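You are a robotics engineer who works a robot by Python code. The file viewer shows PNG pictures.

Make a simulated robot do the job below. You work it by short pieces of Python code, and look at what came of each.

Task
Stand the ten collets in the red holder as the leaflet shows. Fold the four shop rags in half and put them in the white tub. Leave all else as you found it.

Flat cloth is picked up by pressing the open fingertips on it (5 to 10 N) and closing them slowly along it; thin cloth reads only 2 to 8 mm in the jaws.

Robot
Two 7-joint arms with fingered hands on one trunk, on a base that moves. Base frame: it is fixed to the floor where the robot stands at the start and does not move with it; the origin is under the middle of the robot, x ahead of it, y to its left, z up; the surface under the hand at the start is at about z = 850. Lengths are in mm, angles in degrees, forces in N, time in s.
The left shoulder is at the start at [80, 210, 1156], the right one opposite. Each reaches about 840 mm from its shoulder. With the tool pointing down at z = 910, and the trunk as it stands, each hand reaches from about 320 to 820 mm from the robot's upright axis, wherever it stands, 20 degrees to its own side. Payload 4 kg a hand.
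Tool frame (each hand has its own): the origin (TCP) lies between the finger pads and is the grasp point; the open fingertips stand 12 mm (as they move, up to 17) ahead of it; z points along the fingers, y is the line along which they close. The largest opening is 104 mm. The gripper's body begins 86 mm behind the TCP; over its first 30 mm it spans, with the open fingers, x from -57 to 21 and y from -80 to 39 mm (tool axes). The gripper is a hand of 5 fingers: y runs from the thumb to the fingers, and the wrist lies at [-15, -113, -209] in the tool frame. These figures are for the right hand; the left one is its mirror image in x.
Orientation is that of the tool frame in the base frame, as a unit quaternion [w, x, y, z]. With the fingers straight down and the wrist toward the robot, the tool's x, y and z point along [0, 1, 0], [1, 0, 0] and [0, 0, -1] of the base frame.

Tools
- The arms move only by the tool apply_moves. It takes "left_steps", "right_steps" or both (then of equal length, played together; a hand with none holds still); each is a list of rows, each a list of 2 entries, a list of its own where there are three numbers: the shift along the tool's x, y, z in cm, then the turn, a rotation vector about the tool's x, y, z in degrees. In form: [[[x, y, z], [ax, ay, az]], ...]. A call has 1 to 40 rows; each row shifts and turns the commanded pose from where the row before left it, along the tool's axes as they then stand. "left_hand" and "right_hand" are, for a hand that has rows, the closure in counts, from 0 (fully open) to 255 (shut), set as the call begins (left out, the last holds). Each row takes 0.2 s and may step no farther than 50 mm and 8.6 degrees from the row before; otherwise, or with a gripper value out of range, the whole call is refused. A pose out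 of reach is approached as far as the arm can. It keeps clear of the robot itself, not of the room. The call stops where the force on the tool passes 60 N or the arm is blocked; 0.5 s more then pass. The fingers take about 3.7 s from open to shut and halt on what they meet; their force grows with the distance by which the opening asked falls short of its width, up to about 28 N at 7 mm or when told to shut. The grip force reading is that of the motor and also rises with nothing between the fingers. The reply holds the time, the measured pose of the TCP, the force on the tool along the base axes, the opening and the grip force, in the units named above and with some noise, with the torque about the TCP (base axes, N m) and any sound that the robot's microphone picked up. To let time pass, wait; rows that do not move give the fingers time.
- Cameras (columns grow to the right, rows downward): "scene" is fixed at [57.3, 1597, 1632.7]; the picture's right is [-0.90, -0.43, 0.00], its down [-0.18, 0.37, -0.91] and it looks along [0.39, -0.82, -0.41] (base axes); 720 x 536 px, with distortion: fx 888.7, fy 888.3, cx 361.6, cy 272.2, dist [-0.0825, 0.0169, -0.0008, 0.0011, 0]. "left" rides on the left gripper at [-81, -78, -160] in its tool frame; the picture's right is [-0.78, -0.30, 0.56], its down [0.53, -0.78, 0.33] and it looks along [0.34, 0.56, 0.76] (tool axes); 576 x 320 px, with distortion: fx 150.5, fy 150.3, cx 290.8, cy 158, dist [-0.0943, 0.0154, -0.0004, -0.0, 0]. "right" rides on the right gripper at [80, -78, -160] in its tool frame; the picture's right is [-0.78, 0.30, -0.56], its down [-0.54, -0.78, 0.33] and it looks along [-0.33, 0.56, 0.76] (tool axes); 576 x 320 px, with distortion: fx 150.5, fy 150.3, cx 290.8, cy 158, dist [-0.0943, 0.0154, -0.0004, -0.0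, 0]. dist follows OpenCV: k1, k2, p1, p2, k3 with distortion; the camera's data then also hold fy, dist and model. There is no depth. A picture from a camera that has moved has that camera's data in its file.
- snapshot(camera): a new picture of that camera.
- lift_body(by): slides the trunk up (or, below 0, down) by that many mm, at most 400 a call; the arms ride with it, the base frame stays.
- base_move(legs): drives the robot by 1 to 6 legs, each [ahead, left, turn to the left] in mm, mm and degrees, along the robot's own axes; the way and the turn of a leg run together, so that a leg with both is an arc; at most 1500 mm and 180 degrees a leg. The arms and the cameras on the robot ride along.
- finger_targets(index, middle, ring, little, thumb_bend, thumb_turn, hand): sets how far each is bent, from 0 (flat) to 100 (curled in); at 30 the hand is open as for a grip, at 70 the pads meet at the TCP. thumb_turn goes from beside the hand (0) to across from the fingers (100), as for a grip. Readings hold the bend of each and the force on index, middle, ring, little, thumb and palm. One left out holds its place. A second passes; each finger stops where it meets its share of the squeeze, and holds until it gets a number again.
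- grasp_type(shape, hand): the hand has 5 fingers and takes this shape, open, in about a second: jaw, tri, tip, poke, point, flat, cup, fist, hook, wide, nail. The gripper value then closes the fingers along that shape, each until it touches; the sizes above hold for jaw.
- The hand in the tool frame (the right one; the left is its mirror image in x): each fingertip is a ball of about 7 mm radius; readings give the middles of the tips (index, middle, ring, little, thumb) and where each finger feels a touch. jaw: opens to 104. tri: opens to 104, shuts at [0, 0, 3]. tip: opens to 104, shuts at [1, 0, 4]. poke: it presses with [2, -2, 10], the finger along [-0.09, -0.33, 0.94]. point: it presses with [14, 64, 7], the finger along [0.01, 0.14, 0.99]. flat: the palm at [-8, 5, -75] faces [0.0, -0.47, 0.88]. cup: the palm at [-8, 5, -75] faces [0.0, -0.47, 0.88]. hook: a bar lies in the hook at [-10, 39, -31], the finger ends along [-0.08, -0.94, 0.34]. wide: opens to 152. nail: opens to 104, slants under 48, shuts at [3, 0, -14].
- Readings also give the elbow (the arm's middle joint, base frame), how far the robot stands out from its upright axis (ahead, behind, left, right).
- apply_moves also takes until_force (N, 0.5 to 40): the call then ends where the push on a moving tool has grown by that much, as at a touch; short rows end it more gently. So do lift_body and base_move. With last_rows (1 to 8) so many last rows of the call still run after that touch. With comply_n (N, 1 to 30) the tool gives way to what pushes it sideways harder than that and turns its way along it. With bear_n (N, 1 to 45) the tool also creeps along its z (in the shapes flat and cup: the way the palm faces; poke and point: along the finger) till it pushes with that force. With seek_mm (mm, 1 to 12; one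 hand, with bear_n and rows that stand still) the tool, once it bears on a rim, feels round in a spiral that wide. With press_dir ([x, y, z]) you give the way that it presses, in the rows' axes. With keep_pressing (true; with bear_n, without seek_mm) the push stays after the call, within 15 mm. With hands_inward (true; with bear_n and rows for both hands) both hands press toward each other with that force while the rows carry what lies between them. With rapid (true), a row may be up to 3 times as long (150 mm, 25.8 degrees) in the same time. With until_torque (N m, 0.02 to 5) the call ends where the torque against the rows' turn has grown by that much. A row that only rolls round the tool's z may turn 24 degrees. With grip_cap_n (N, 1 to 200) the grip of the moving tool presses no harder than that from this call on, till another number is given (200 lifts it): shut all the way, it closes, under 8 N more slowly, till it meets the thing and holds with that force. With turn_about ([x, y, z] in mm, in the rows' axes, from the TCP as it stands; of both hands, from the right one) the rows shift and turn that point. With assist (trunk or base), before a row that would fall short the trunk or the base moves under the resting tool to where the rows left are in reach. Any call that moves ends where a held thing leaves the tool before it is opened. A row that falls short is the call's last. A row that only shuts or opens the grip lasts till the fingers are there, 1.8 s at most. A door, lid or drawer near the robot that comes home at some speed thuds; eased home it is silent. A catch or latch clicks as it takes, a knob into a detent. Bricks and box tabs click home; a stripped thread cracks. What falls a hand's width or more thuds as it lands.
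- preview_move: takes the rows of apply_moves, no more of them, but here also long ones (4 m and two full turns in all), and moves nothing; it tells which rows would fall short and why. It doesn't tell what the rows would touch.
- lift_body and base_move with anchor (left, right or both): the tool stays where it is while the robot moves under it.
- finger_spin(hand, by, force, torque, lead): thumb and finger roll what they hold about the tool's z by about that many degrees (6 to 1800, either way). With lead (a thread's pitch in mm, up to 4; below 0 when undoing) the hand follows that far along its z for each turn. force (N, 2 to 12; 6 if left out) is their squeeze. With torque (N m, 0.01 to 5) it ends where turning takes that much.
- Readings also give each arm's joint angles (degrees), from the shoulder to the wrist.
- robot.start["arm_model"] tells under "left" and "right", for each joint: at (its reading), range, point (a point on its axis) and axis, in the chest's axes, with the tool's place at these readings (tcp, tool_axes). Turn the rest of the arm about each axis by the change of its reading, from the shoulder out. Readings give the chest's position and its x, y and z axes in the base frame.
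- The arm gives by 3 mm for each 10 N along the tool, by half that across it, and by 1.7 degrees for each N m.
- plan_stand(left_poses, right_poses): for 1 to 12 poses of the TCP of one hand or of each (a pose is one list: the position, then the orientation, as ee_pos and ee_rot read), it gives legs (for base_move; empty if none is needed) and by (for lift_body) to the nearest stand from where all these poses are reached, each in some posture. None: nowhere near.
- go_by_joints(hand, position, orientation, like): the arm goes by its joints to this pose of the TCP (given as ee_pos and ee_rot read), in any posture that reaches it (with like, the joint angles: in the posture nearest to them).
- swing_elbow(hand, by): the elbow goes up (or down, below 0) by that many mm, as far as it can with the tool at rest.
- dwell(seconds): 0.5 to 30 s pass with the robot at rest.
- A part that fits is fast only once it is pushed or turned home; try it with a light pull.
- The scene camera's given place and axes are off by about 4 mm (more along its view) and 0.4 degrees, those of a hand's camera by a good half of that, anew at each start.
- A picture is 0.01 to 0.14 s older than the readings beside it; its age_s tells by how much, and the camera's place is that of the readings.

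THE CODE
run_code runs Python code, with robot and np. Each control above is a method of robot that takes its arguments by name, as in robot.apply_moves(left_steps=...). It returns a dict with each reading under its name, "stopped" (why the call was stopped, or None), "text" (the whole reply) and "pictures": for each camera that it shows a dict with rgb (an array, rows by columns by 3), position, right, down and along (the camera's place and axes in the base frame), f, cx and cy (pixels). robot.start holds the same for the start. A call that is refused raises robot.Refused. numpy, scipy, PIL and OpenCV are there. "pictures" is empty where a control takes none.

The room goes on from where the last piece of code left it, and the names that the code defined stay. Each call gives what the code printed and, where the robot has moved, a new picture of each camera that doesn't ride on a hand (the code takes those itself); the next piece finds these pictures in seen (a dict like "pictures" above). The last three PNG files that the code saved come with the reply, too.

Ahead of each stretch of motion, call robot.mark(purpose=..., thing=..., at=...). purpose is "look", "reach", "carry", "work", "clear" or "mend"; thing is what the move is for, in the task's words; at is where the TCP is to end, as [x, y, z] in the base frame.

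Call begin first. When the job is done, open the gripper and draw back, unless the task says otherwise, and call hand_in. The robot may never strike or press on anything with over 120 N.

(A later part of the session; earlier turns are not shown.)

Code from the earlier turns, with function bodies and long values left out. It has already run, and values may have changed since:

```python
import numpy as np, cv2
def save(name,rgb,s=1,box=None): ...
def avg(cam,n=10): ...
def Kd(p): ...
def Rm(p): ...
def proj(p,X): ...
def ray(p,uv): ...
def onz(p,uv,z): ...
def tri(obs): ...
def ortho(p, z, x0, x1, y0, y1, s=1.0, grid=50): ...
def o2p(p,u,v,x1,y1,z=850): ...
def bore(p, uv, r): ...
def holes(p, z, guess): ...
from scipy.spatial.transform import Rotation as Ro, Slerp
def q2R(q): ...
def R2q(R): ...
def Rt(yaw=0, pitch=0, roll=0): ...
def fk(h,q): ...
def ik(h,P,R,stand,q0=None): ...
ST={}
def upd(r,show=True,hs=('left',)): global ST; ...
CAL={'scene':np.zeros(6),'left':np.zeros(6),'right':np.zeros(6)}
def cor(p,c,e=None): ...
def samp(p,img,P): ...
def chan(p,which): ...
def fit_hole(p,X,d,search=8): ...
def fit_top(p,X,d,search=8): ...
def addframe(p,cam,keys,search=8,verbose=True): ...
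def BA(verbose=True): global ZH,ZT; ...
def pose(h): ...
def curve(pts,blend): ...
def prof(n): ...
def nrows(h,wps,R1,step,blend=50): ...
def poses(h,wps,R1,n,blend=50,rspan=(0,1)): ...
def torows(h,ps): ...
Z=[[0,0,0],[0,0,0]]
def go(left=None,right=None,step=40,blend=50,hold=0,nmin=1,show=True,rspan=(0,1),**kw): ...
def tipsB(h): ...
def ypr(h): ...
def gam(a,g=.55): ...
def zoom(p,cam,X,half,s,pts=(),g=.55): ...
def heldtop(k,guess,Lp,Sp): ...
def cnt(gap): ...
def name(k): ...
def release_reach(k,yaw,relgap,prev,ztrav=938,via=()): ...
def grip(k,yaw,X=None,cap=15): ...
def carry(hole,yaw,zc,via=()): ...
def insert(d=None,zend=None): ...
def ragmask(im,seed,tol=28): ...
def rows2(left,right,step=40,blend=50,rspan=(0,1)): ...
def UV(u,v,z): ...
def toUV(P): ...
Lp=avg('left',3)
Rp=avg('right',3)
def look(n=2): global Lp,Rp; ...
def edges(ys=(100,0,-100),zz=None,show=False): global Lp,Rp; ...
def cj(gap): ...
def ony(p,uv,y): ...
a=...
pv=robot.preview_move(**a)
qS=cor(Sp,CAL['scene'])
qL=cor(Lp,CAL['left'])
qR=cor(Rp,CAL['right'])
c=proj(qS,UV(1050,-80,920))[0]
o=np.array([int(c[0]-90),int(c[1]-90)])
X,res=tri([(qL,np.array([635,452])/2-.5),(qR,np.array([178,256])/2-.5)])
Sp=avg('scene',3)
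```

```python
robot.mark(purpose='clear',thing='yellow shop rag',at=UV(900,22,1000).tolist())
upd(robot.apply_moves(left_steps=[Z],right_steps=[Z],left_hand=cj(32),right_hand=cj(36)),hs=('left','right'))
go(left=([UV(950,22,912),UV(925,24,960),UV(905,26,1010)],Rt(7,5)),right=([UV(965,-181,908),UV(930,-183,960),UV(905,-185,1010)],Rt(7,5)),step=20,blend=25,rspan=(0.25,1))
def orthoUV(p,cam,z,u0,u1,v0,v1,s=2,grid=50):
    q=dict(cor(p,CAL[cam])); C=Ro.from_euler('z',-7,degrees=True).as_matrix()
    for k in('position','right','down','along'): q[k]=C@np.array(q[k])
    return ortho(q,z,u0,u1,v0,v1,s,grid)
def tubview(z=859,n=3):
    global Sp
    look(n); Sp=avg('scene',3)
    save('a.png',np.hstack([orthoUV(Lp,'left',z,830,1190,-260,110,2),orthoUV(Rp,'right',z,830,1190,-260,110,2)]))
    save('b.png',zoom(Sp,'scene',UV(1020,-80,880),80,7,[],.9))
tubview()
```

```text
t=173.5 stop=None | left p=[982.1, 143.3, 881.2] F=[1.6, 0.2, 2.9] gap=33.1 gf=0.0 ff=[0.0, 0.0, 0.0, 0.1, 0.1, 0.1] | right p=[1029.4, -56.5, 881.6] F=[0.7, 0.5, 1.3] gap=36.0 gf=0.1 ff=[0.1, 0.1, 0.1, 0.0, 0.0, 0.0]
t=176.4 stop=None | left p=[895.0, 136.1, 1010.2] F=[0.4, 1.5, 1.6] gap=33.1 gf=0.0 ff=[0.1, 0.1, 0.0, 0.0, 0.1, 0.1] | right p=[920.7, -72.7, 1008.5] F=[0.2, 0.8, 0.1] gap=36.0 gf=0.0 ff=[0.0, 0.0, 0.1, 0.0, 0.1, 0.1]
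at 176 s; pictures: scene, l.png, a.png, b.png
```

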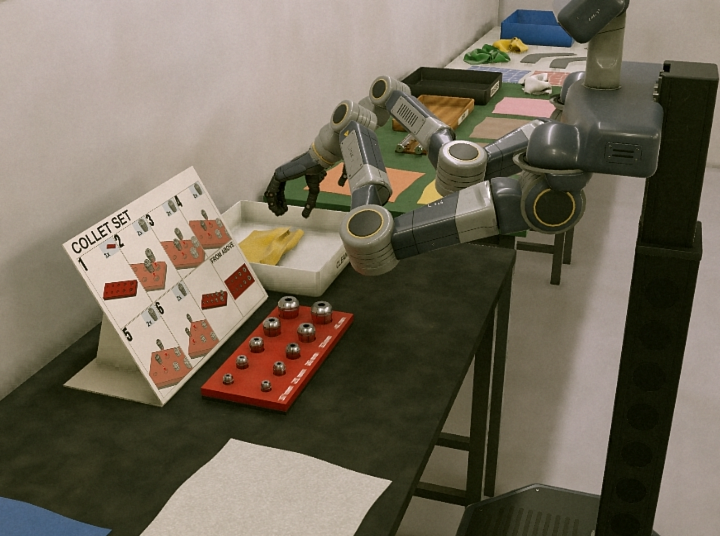

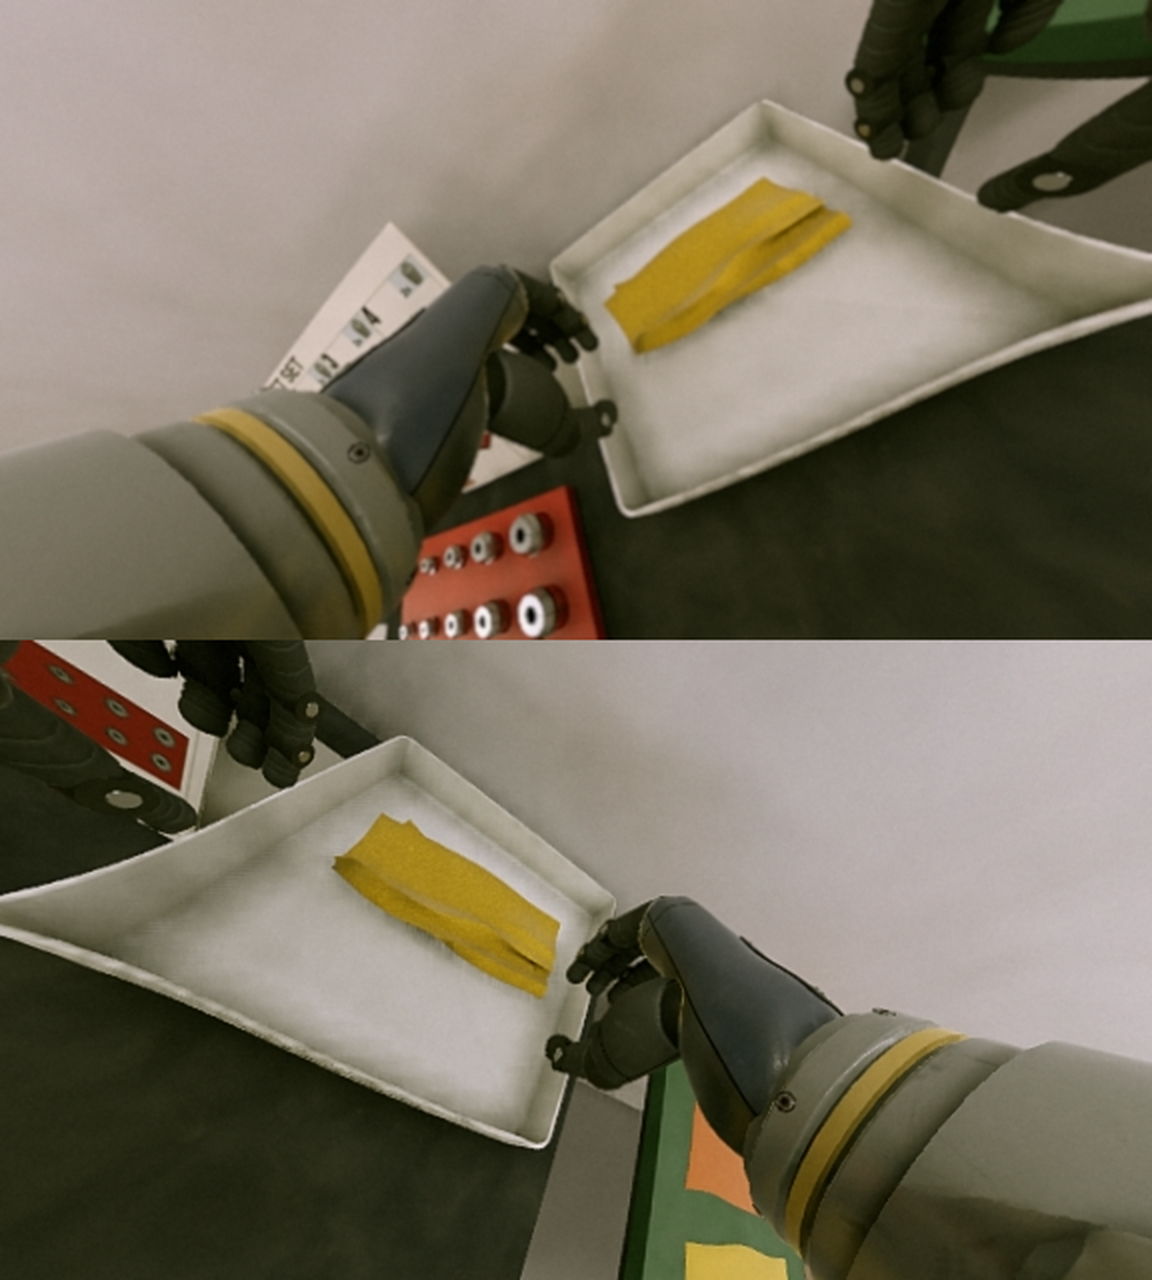

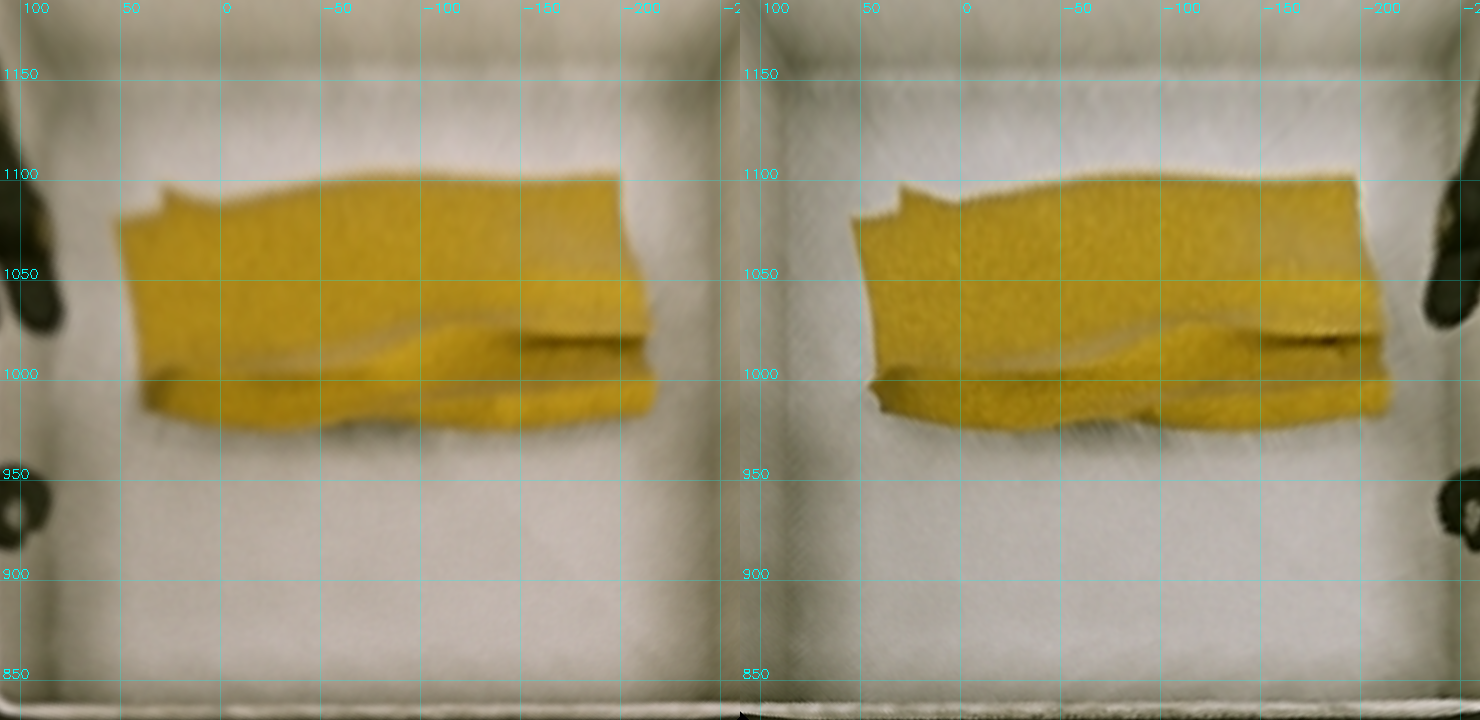

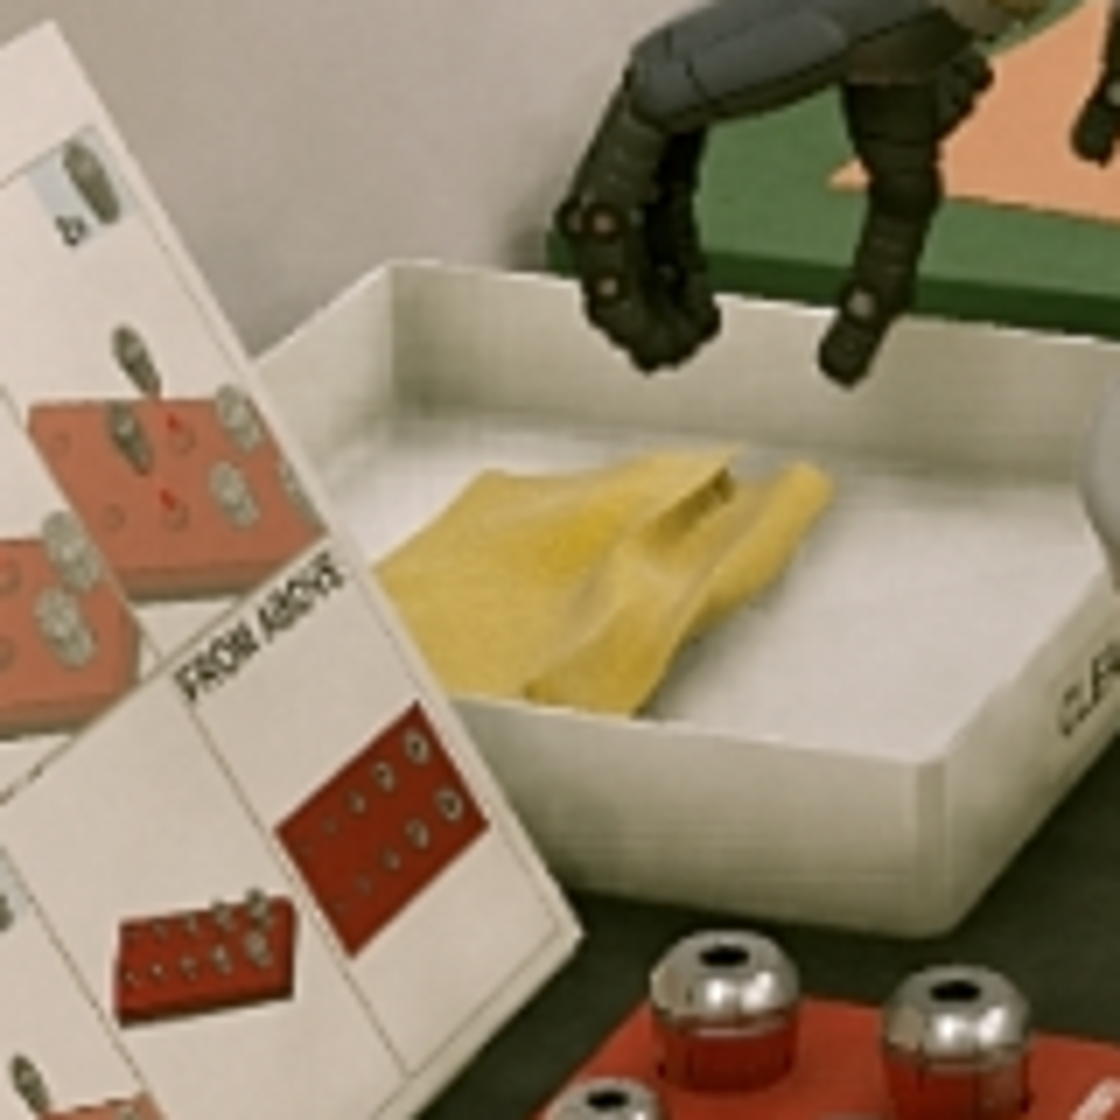

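```python
Rp=avg('right',24); Lp=avg('left',24); Sp=avg('scene',24)
def enh(im,lo=70,hi=215): return np.clip((im.astype(float)-lo)/(hi-lo)*255,0,255).astype(np.uint8)
def gry(im,lo,hi): 
    g=im[...,:2].astype(float).mean(2); return np.dstack([np.clip((g-lo)/(hi-lo)*255,0,255).astype(np.uint8)]*3)
a_=orthoUV(Rp,'right',859,950,1130,-240,80,4.5,0); b_=orthoUV(Lp,'left',859,950,1130,-240,80,4.5,0)
save('a.png',np.vstack([gry(a_,95,185),gry(b_,95,185)]))
z_=zoom(Sp,'scene',UV(1030,-130,865),40,14,[],1); save('b.png',np.hstack([z_,gry(z_,130,200)])[200:900])
```

```text
at 176 s; pictures: a.png
```

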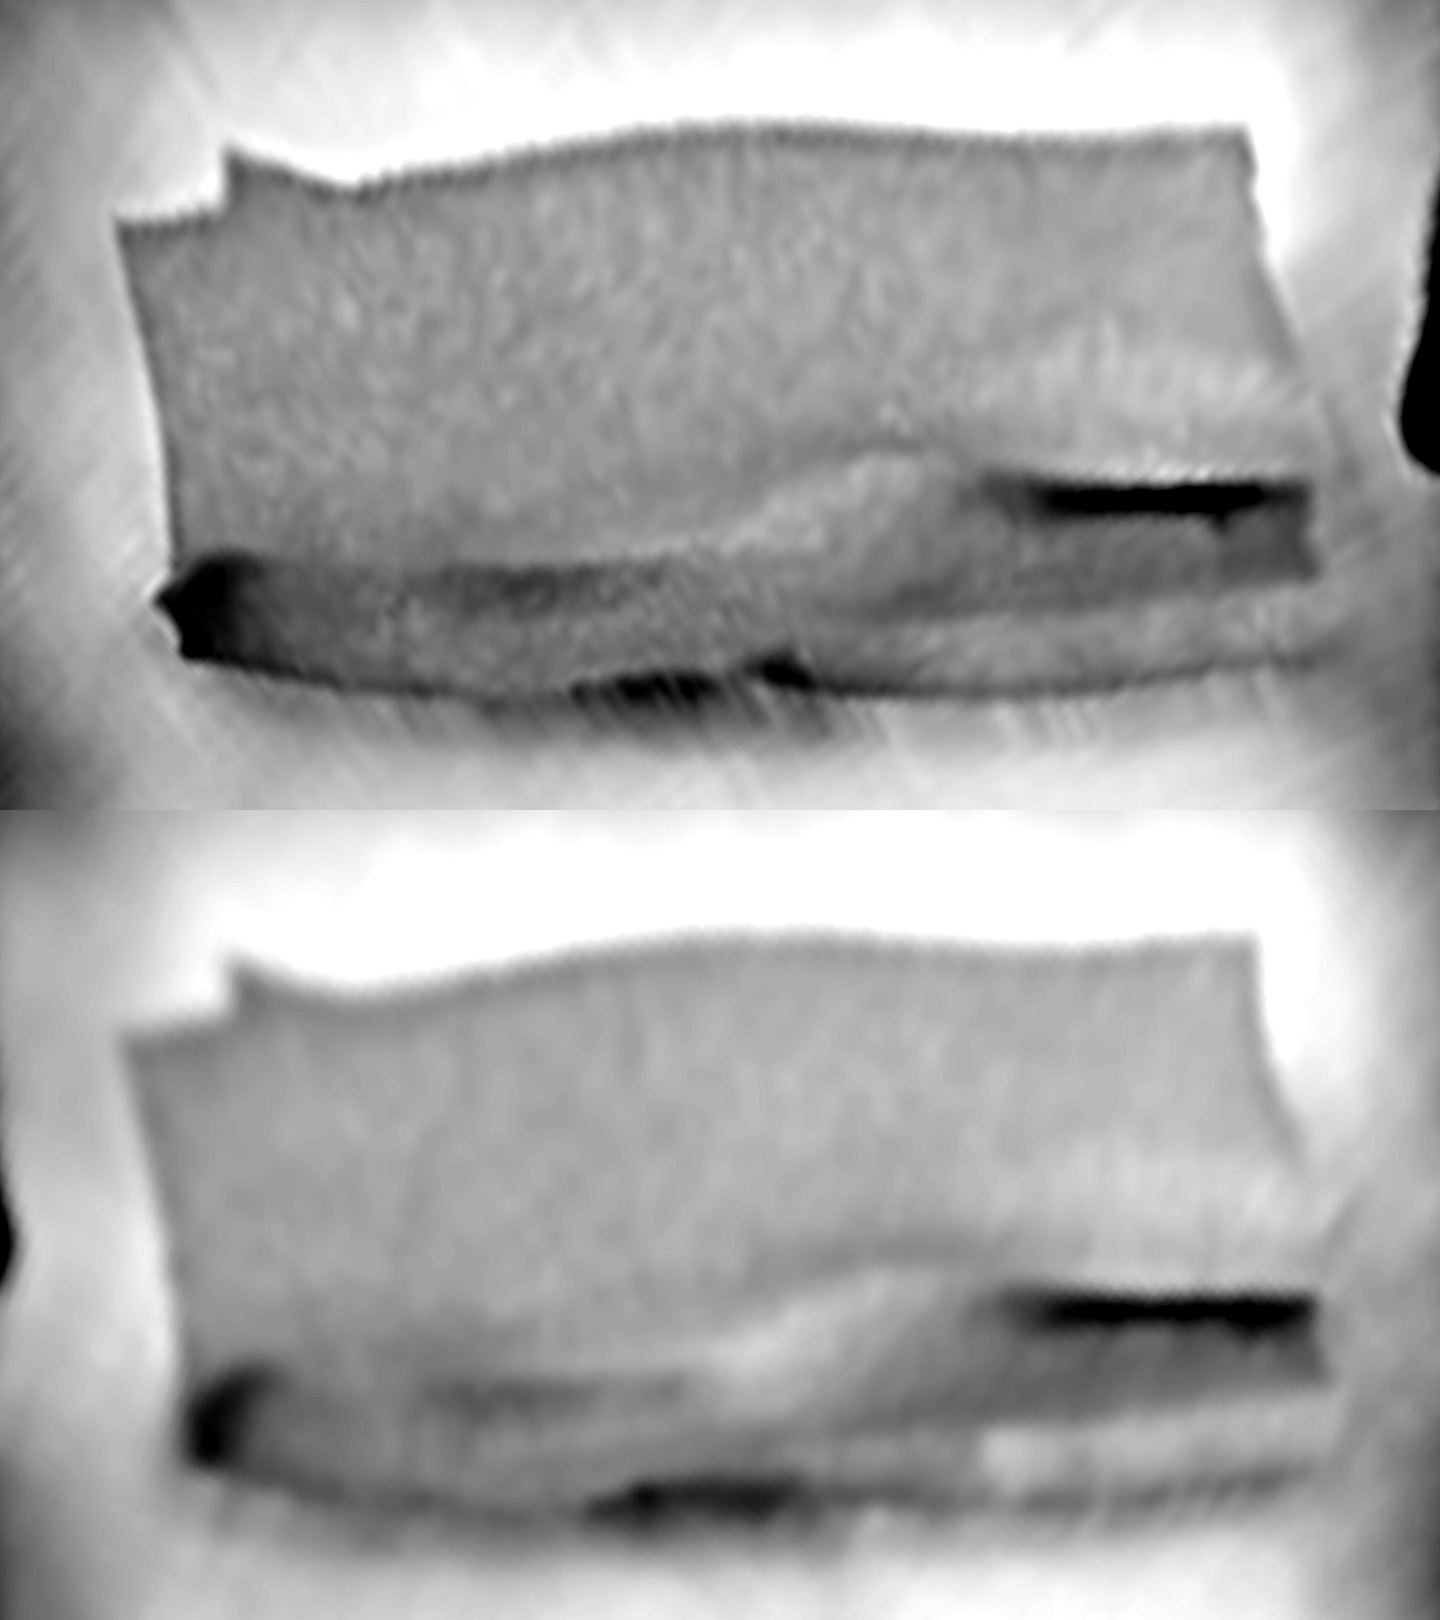

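```python
CAMT={}
for h,p_ in (('left',Lp),('right',Rp)):
    p,R=pose(h); CAMT[h]=(R.T@(p_['position']-p),Rm(p_)@R,{k:p_[k] for k in('f','fy','cx','cy','dist')})
def camat(h,P,R):
    t,Rc,k=CAMT[h]; q=dict(k); q['position']=np.array(P)+R@t; q['right'],q['down'],q['along']=Rc@R.T; return cor(q,CAL[h])
qL=camat('left',[981.8,143.1,881.0],Rt(7,28)); qR=camat('right',[1029.3,-56.3,881.5],Rt(7,28))
for a_,b_ in (((908,192),(565,392)),):
    X,res=tri([(qL,np.array(a_)/2-.5),(qR,np.array(b_)/2-.5)]); print(toUV(X).round(0),res)
for a_ in ((908,192),(907,168),(872,196)): print(toUV(onz(qL,np.array(a_)/2-.5,857)[0]).round(0))
for b_ in ((565,392),(550,372),(330,170),(113,187)): print(toUV(onz(qR,np.array(b_)/2-.5,857)[0]).round(0))
z_=zoom(Sp,'scene',UV(1030,-130,865),36,12,[],1); save('c.png',np.hstack([z_,gry(z_,130,200)]))
save('d.png',np.hstack([orthoUV(Rp,'right',859,950,1130,-240,-100,5,0),orthoUV(Lp,'left',859,950,1130,-240,-100,5,0)]))
```

```text
[1036. -202.  840.] [array([-0.9, -0.5]), array([-0.2,  0.8])]
[1013. -185.  857.]
[1033. -202.  857.]
[1028. -176.  857.]
[1018. -191.  857.]
[1029. -177.  857.]
[1095.   29.  857.]
[985.  36. 857.]
at 176 s; pictures: c.png, d.png
```

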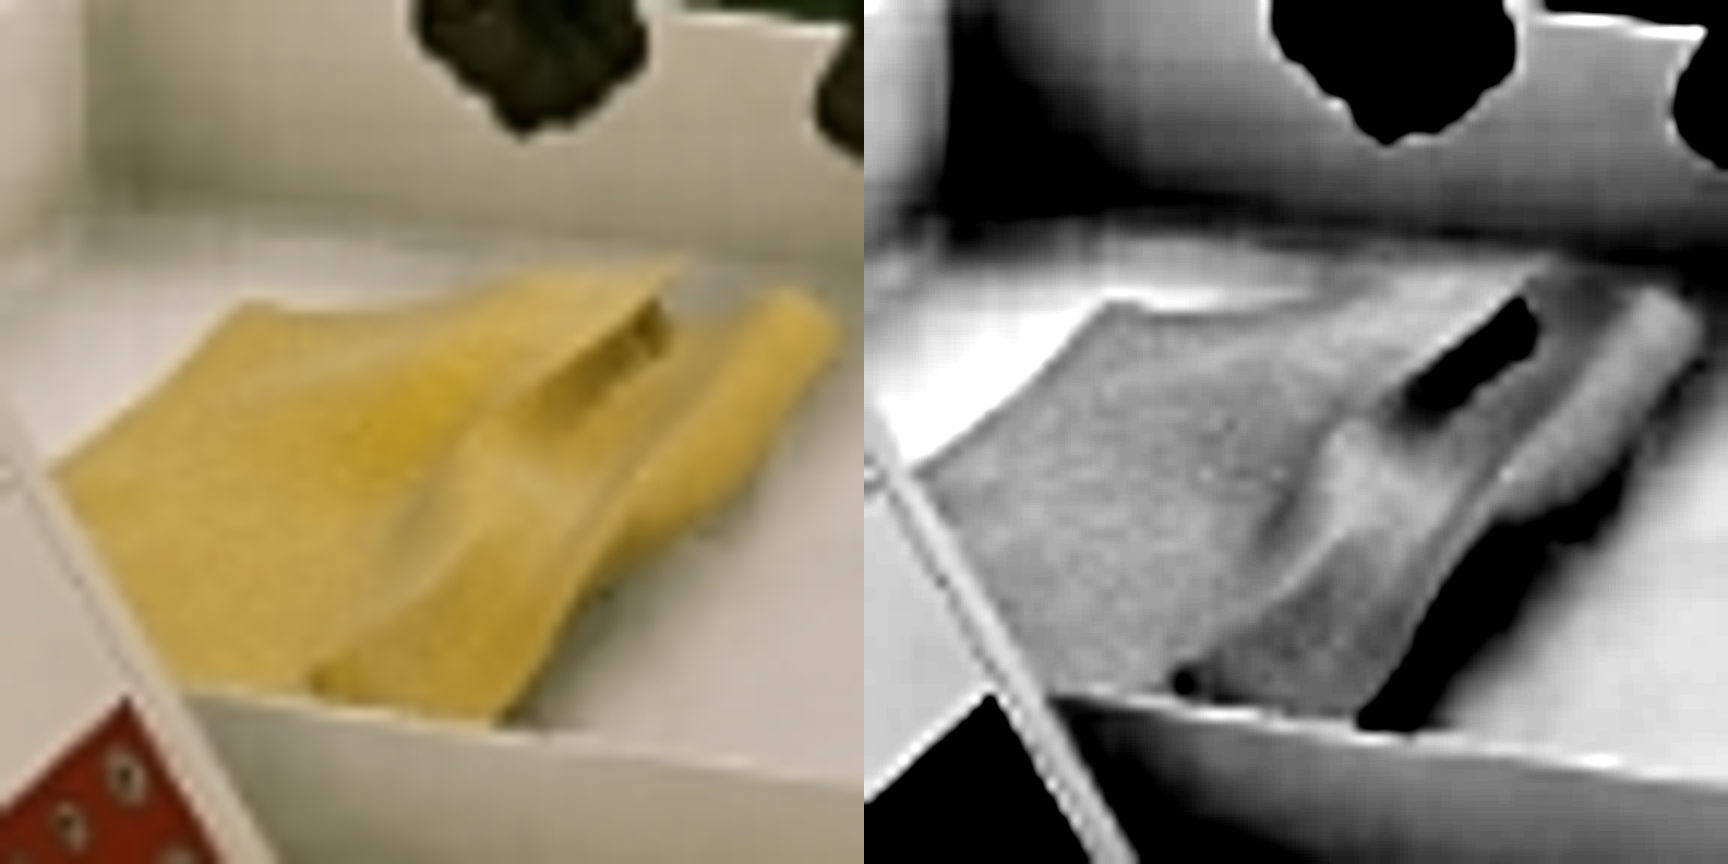

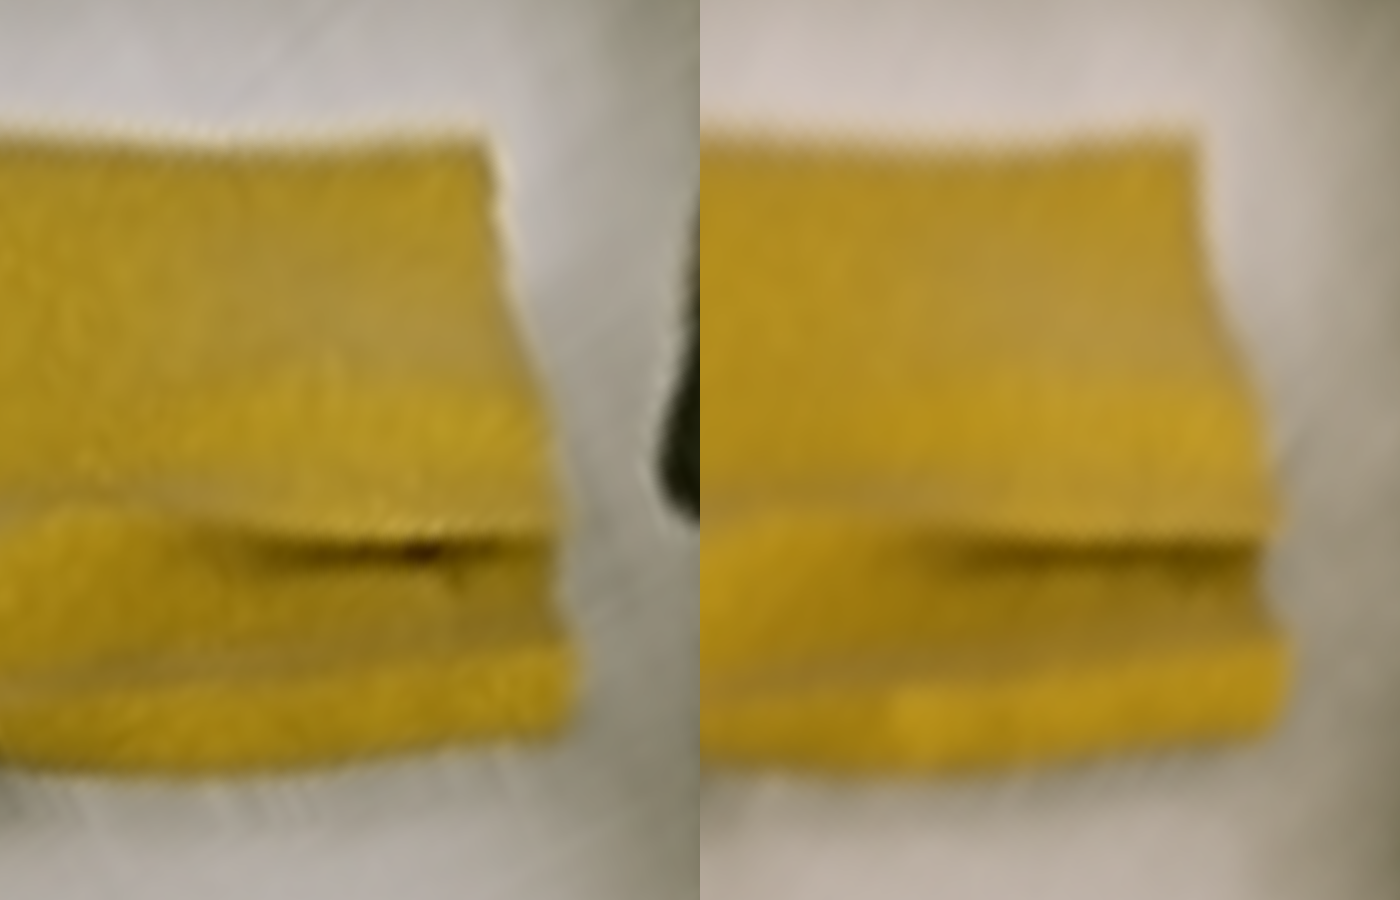

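```python
robot.mark(purpose='mend',thing='yellow shop rag',at=UV(990,16,868).tolist())
go(left=([UV(985,16,930),UV(990,16,884)],Rt(7,6)),right=([UV(983,-187,930),UV(987,-187,884)],Rt(7,6)),step=22,blend=30,left_hand=cj(31),right_hand=cj(28))
for h in('left','right'): print(ypr(h),[toUV(t).round(0).tolist() for t in tipsB(h)])
look(3)
save('a.png',np.hstack([zoom(Rp,'right',pose('left')[0],70,5,[],.7),zoom(Lp,'left',pose('right')[0],70,5,[],.7)]))
```

```text
t=178.8 stop=None | left p=[980.4, 137.3, 883.7] F=[0.2, 1.0, 3.1] gap=31.7 gf=0.0 ff=[0.0, 0.0, 0.0, 0.0, 0.0, 0.0] | right p=[1002.5, -65.5, 884.4] F=[-0.2, 0.5, 1.3] gap=28.4 gf=0.0 ff=[0.0, 0.0, 0.0, 0.0, 0.0, 0.0]
[7.2 5.5 0.3] [[1012.0, 11.0, 881.0], [1012.0, 28.0, 882.0], [1013.0, 45.0, 886.0], [1013.0, 59.0, 898.0], [968.0, 17.0, 878.0]]
[7.2 6.3 0.1] [[1008.0, -182.0, 882.0], [1008.0, -198.0, 883.0], [1008.0, -215.0, 886.0], [1009.0, -230.0, 899.0], [966.0, -187.0, 879.0]]
at 179 s; pictures: scene, l.png, a.png
```

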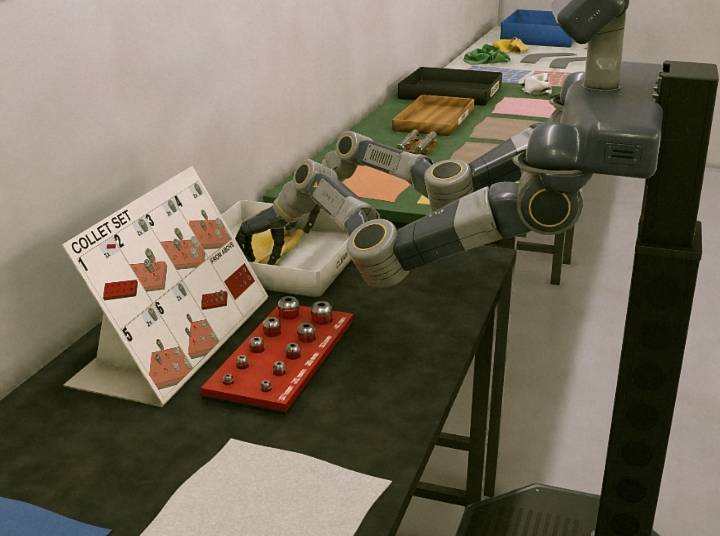

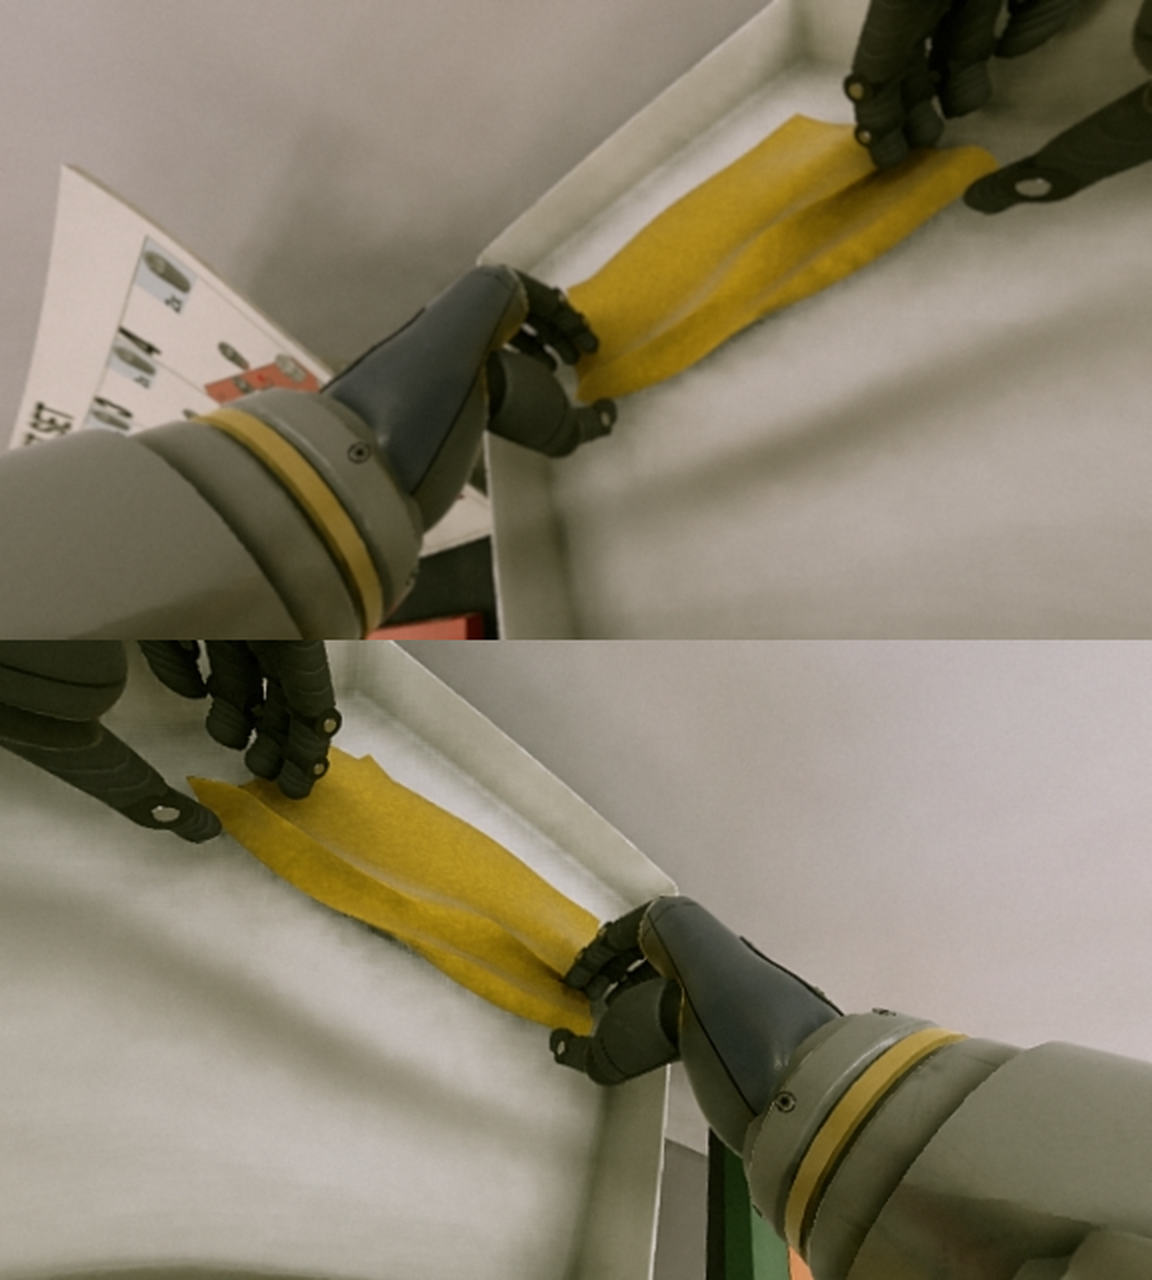

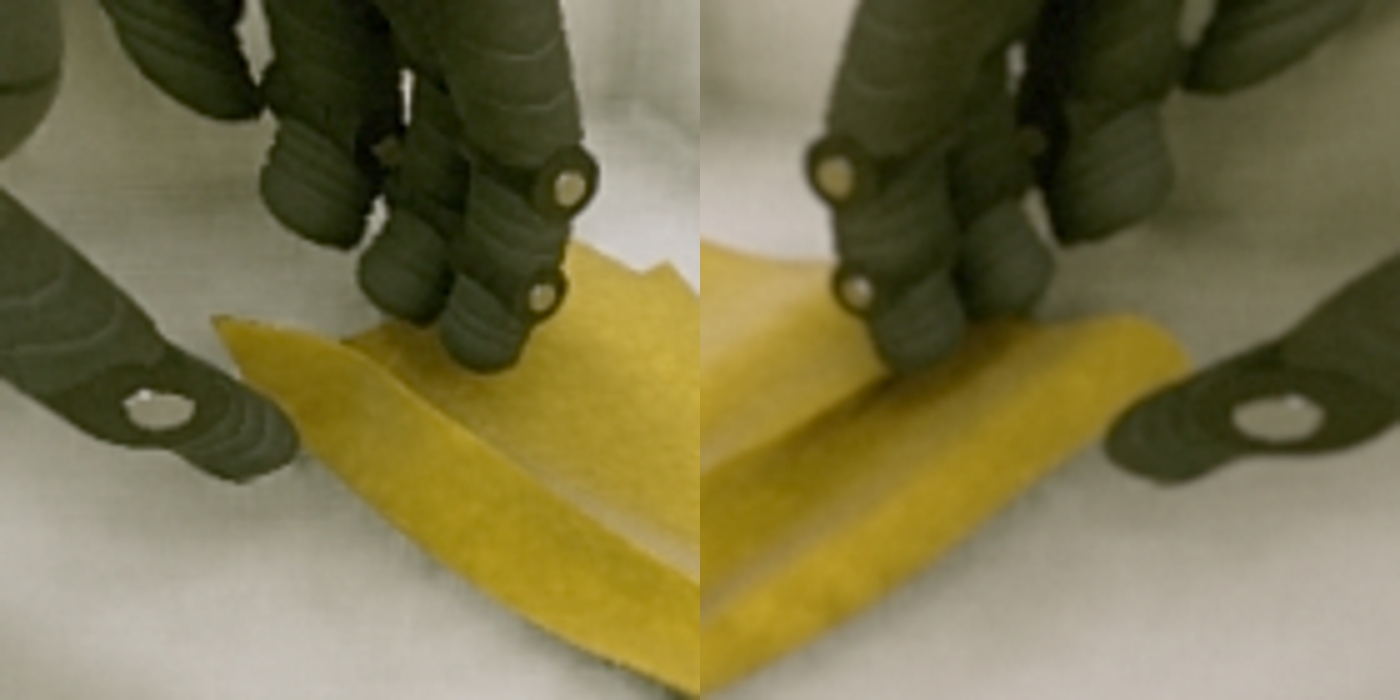

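```python
def rep():
    for h in('left','right'):
        F=ST.get(h+'_mean force',ST[h+'_force']); print(h,'M',ST[h+'_moment'],'meanF',F,[toUV(t).round(0).tolist() for t in tipsB(h)[[0,1,4]]])
go(left=([UV(990,16,871)],Rt(7,6)),right=([UV(986,-187,871)],Rt(7,6)),step=8); rep()
upd(robot.apply_moves(left_steps=[Z]*6,right_steps=[Z]*6,bear_n=6),hs=('left','right')); rep()
look(1); t1=np.hstack([zoom(Rp,'right',pose('left')[0],70,5,[],.7),zoom(Lp,'left',pose('right')[0],70,5,[],.7)])
upd(robot.apply_moves(left_steps=[Z]*3,right_steps=[Z]*3,bear_n=6,left_hand=255,right_hand=255),hs=('left','right')); rep()
look(1); t2=np.hstack([zoom(Rp,'right',pose('left')[0],70,5,[],.7),zoom(Lp,'left',pose('right')[0],70,5,[],.7)])
save('a.png',np.vstack([t1,t2]))
```

```text
t=179.6 stop=None | left p=[980.8, 136.4, 871.0] F=[-0.1, -0.1, 2.3] gap=31.7 gf=0.1 ff=[0.1, 0.0, 0.0, 0.1, 0.0, 0.0] | right p=[1001.4, -65.2, 871.5] F=[0.8, -0.2, 1.0] gap=28.4 gf=0.1 ff=[0.0, 0.0, 0.1, 0.1, 0.1, 0.0]
left M [0.18, 0.16, 0.21] meanF [1.58, -0.06, 3.0] [[1012.0, 10.0, 869.0], [1012.0, 27.0, 869.0], [968.0, 16.0, 865.0]]
right M [0.19, 0.21, 0.24] meanF [0.68, 0.78, 1.23] [[1007.0, -181.0, 869.0], [1007.0, -198.0, 870.0], [964.0, -187.0, 866.0]]
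t=181.3 stop=None | left p=[980.9, 135.7, 869.1] F=[-1.4, 0.8, 7.4] gap=29.9 gf=0.1 ff=[0.1, 0.0, 0.0, 0.0, 5.9, 0.0] | right p=[1002.1, -65.6, 868.3] F=[-1.0, -0.3, 5.4] gap=28.4 gf=0.1 ff=[0.0, 0.0, 0.0, 0.0, 5.0, 0.0]
left M [0.1, 0.12, 0.15] meanF [-1.17, 0.65, 4.37] [[1012.0, 9.0, 867.0], [1012.0, 26.0, 867.0], [968.0, 15.0, 864.0]]
right M [0.09, 0.14, 0.34] meanF [-0.57, -0.33, 3.71] [[1008.0, -182.0, 866.0], [1008.0, -198.0, 867.0], [966.0, -187.0, 863.0]]
t=184.0 stop=None | left p=[980.7, 135.5, 869.4] F=[-0.8, 0.1, 5.6] gap=0.0 gf=28.1 ff=[0.0, 0.1, 0.0, 0.1, 0.0, 0.0] | right p=[1003.0, -65.5, 867.0] F=[-0.8, 0.1, 6.5] gap=0.0 gf=28.3 ff=[0.0, 0.0, 0.0, 0.0, 0.0, 0.1]
left M [0.01, -0.05, -0.02] meanF [-0.9, 0.09, 5.5] [[995.0, 10.0, 865.0], [995.0, 27.0, 867.0], [981.0, 16.0, 864.0]]
right M [0.02, -0.03, 0.23] meanF [-0.52, 0.04, 5.7] [[990.0, -181.0, 864.0], [988.0, -197.0, 864.0], [988.0, -188.0, 865.0]]
at 185 s; pictures: scene, l.png, a.png
```

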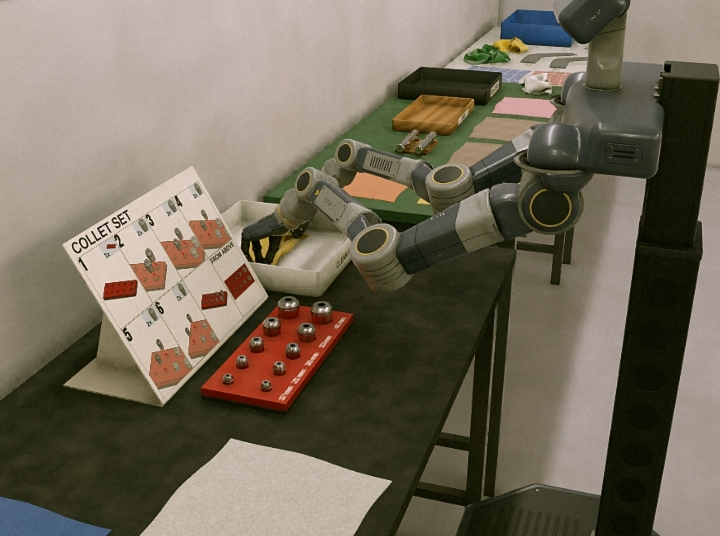

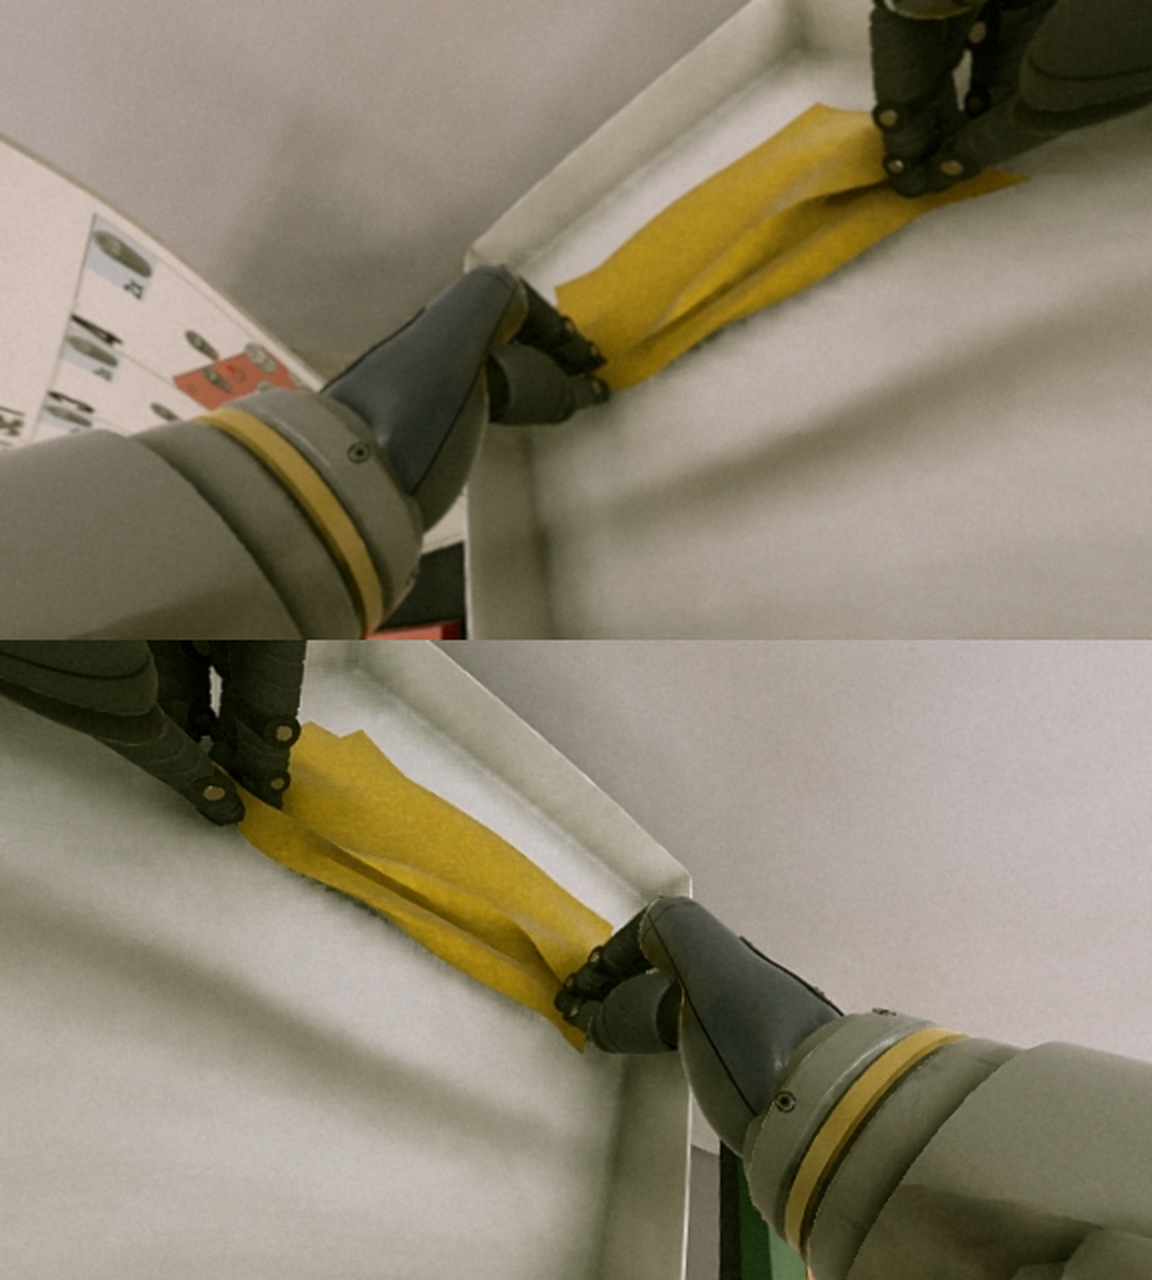

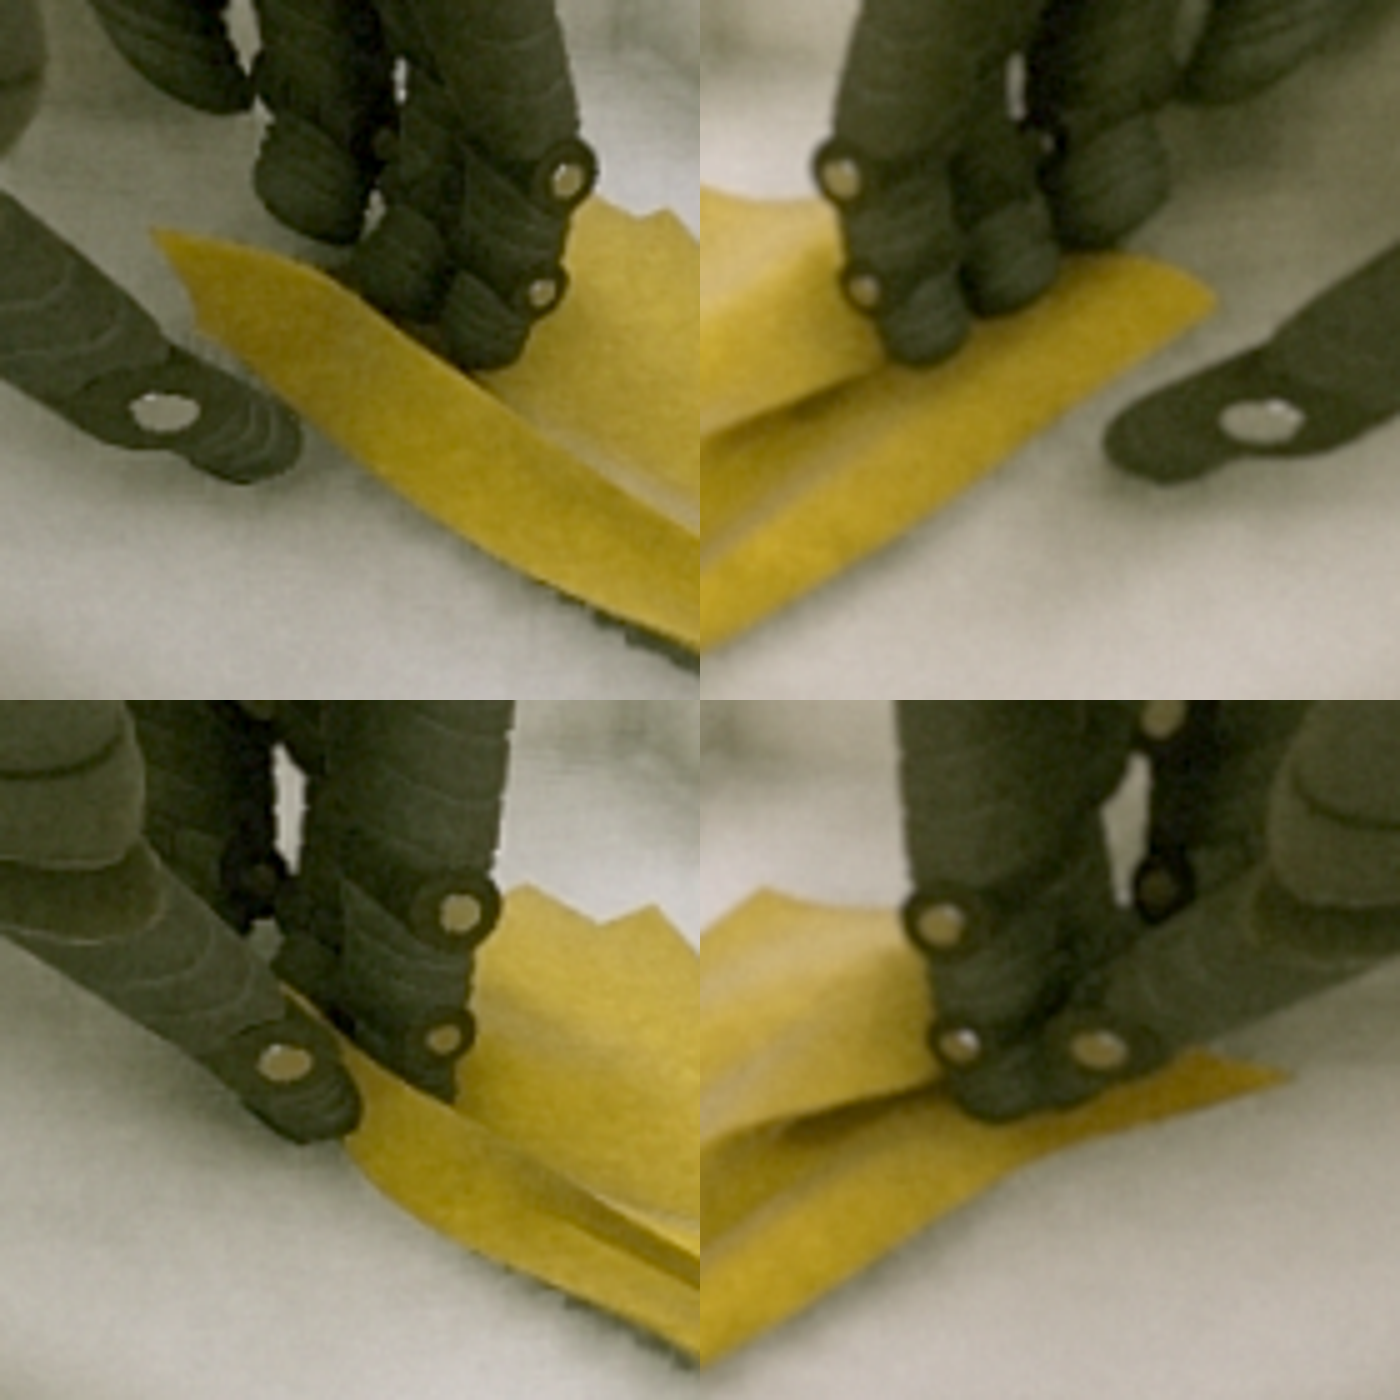

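```python
robot.mark(purpose='mend',thing='yellow shop rag',at=UV(995,-187,868).tolist())
go(right=([UV(990,-187,892)],Rt(7,8)),step=10,right_hand=cj(14))
r=upd(robot.finger_targets(index=69,middle=69,ring=69,little=69,thumb_bend=42,thumb_turn=100,hand='right'),hs=('right',))
print(ST['right_bend'],ST['right_fingertips'],ST['right_shape']); rep()
look(6); Sp=avg('scene',6)
save('a.png',np.hstack([zoom(Lp,'left',UV(990,-170,865),70,6,[],.7),orthoUV(Lp,'left',861,930,1098,-240,-100,5,25),orthoUV(Rp,'right',861,930,1098,-240,-100,5,25)]))
```

```text
t=186.3 stop=None | right p=[1004.6, -64.6, 889.8] F=[0.0, 0.2, 1.0] gap=13.7 gf=0.1 ff=[0.0, 0.0, 0.0, 0.1, 0.0, 0.0]
t=187.2 stop=None | right p=[1004.7, -64.6, 889.5] F=[-0.1, 0.3, 0.9] gap=37.8 gf=0.1 ff=[0.0, 0.0, 0.0, 0.0, 0.0, 0.0]
[69.0, 69.0, 69.0, 69.0, 49.0, 99.0] [[5.4, 8.3, 3.8], [-10.8, 8.9, 3.3], [-27.2, 9.3, 1.0], [-42.2, 11.7, -12.7], [0.1, -44.0, 3.3]] fingers
left M [0.02, -0.03, 0.01] meanF [-1.01, 0.31, 6.17] [[995.0, 10.0, 865.0], [996.0, 28.0, 867.0], [982.0, 16.0, 864.0]]
right M [0.14, 0.04, 0.03] meanF [-0.16, 0.27, 1.02] [[998.0, -181.0, 887.0], [999.0, -197.0, 887.0], [946.0, -187.0, 880.0]]
at 187 s; pictures: scene, l.png
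```

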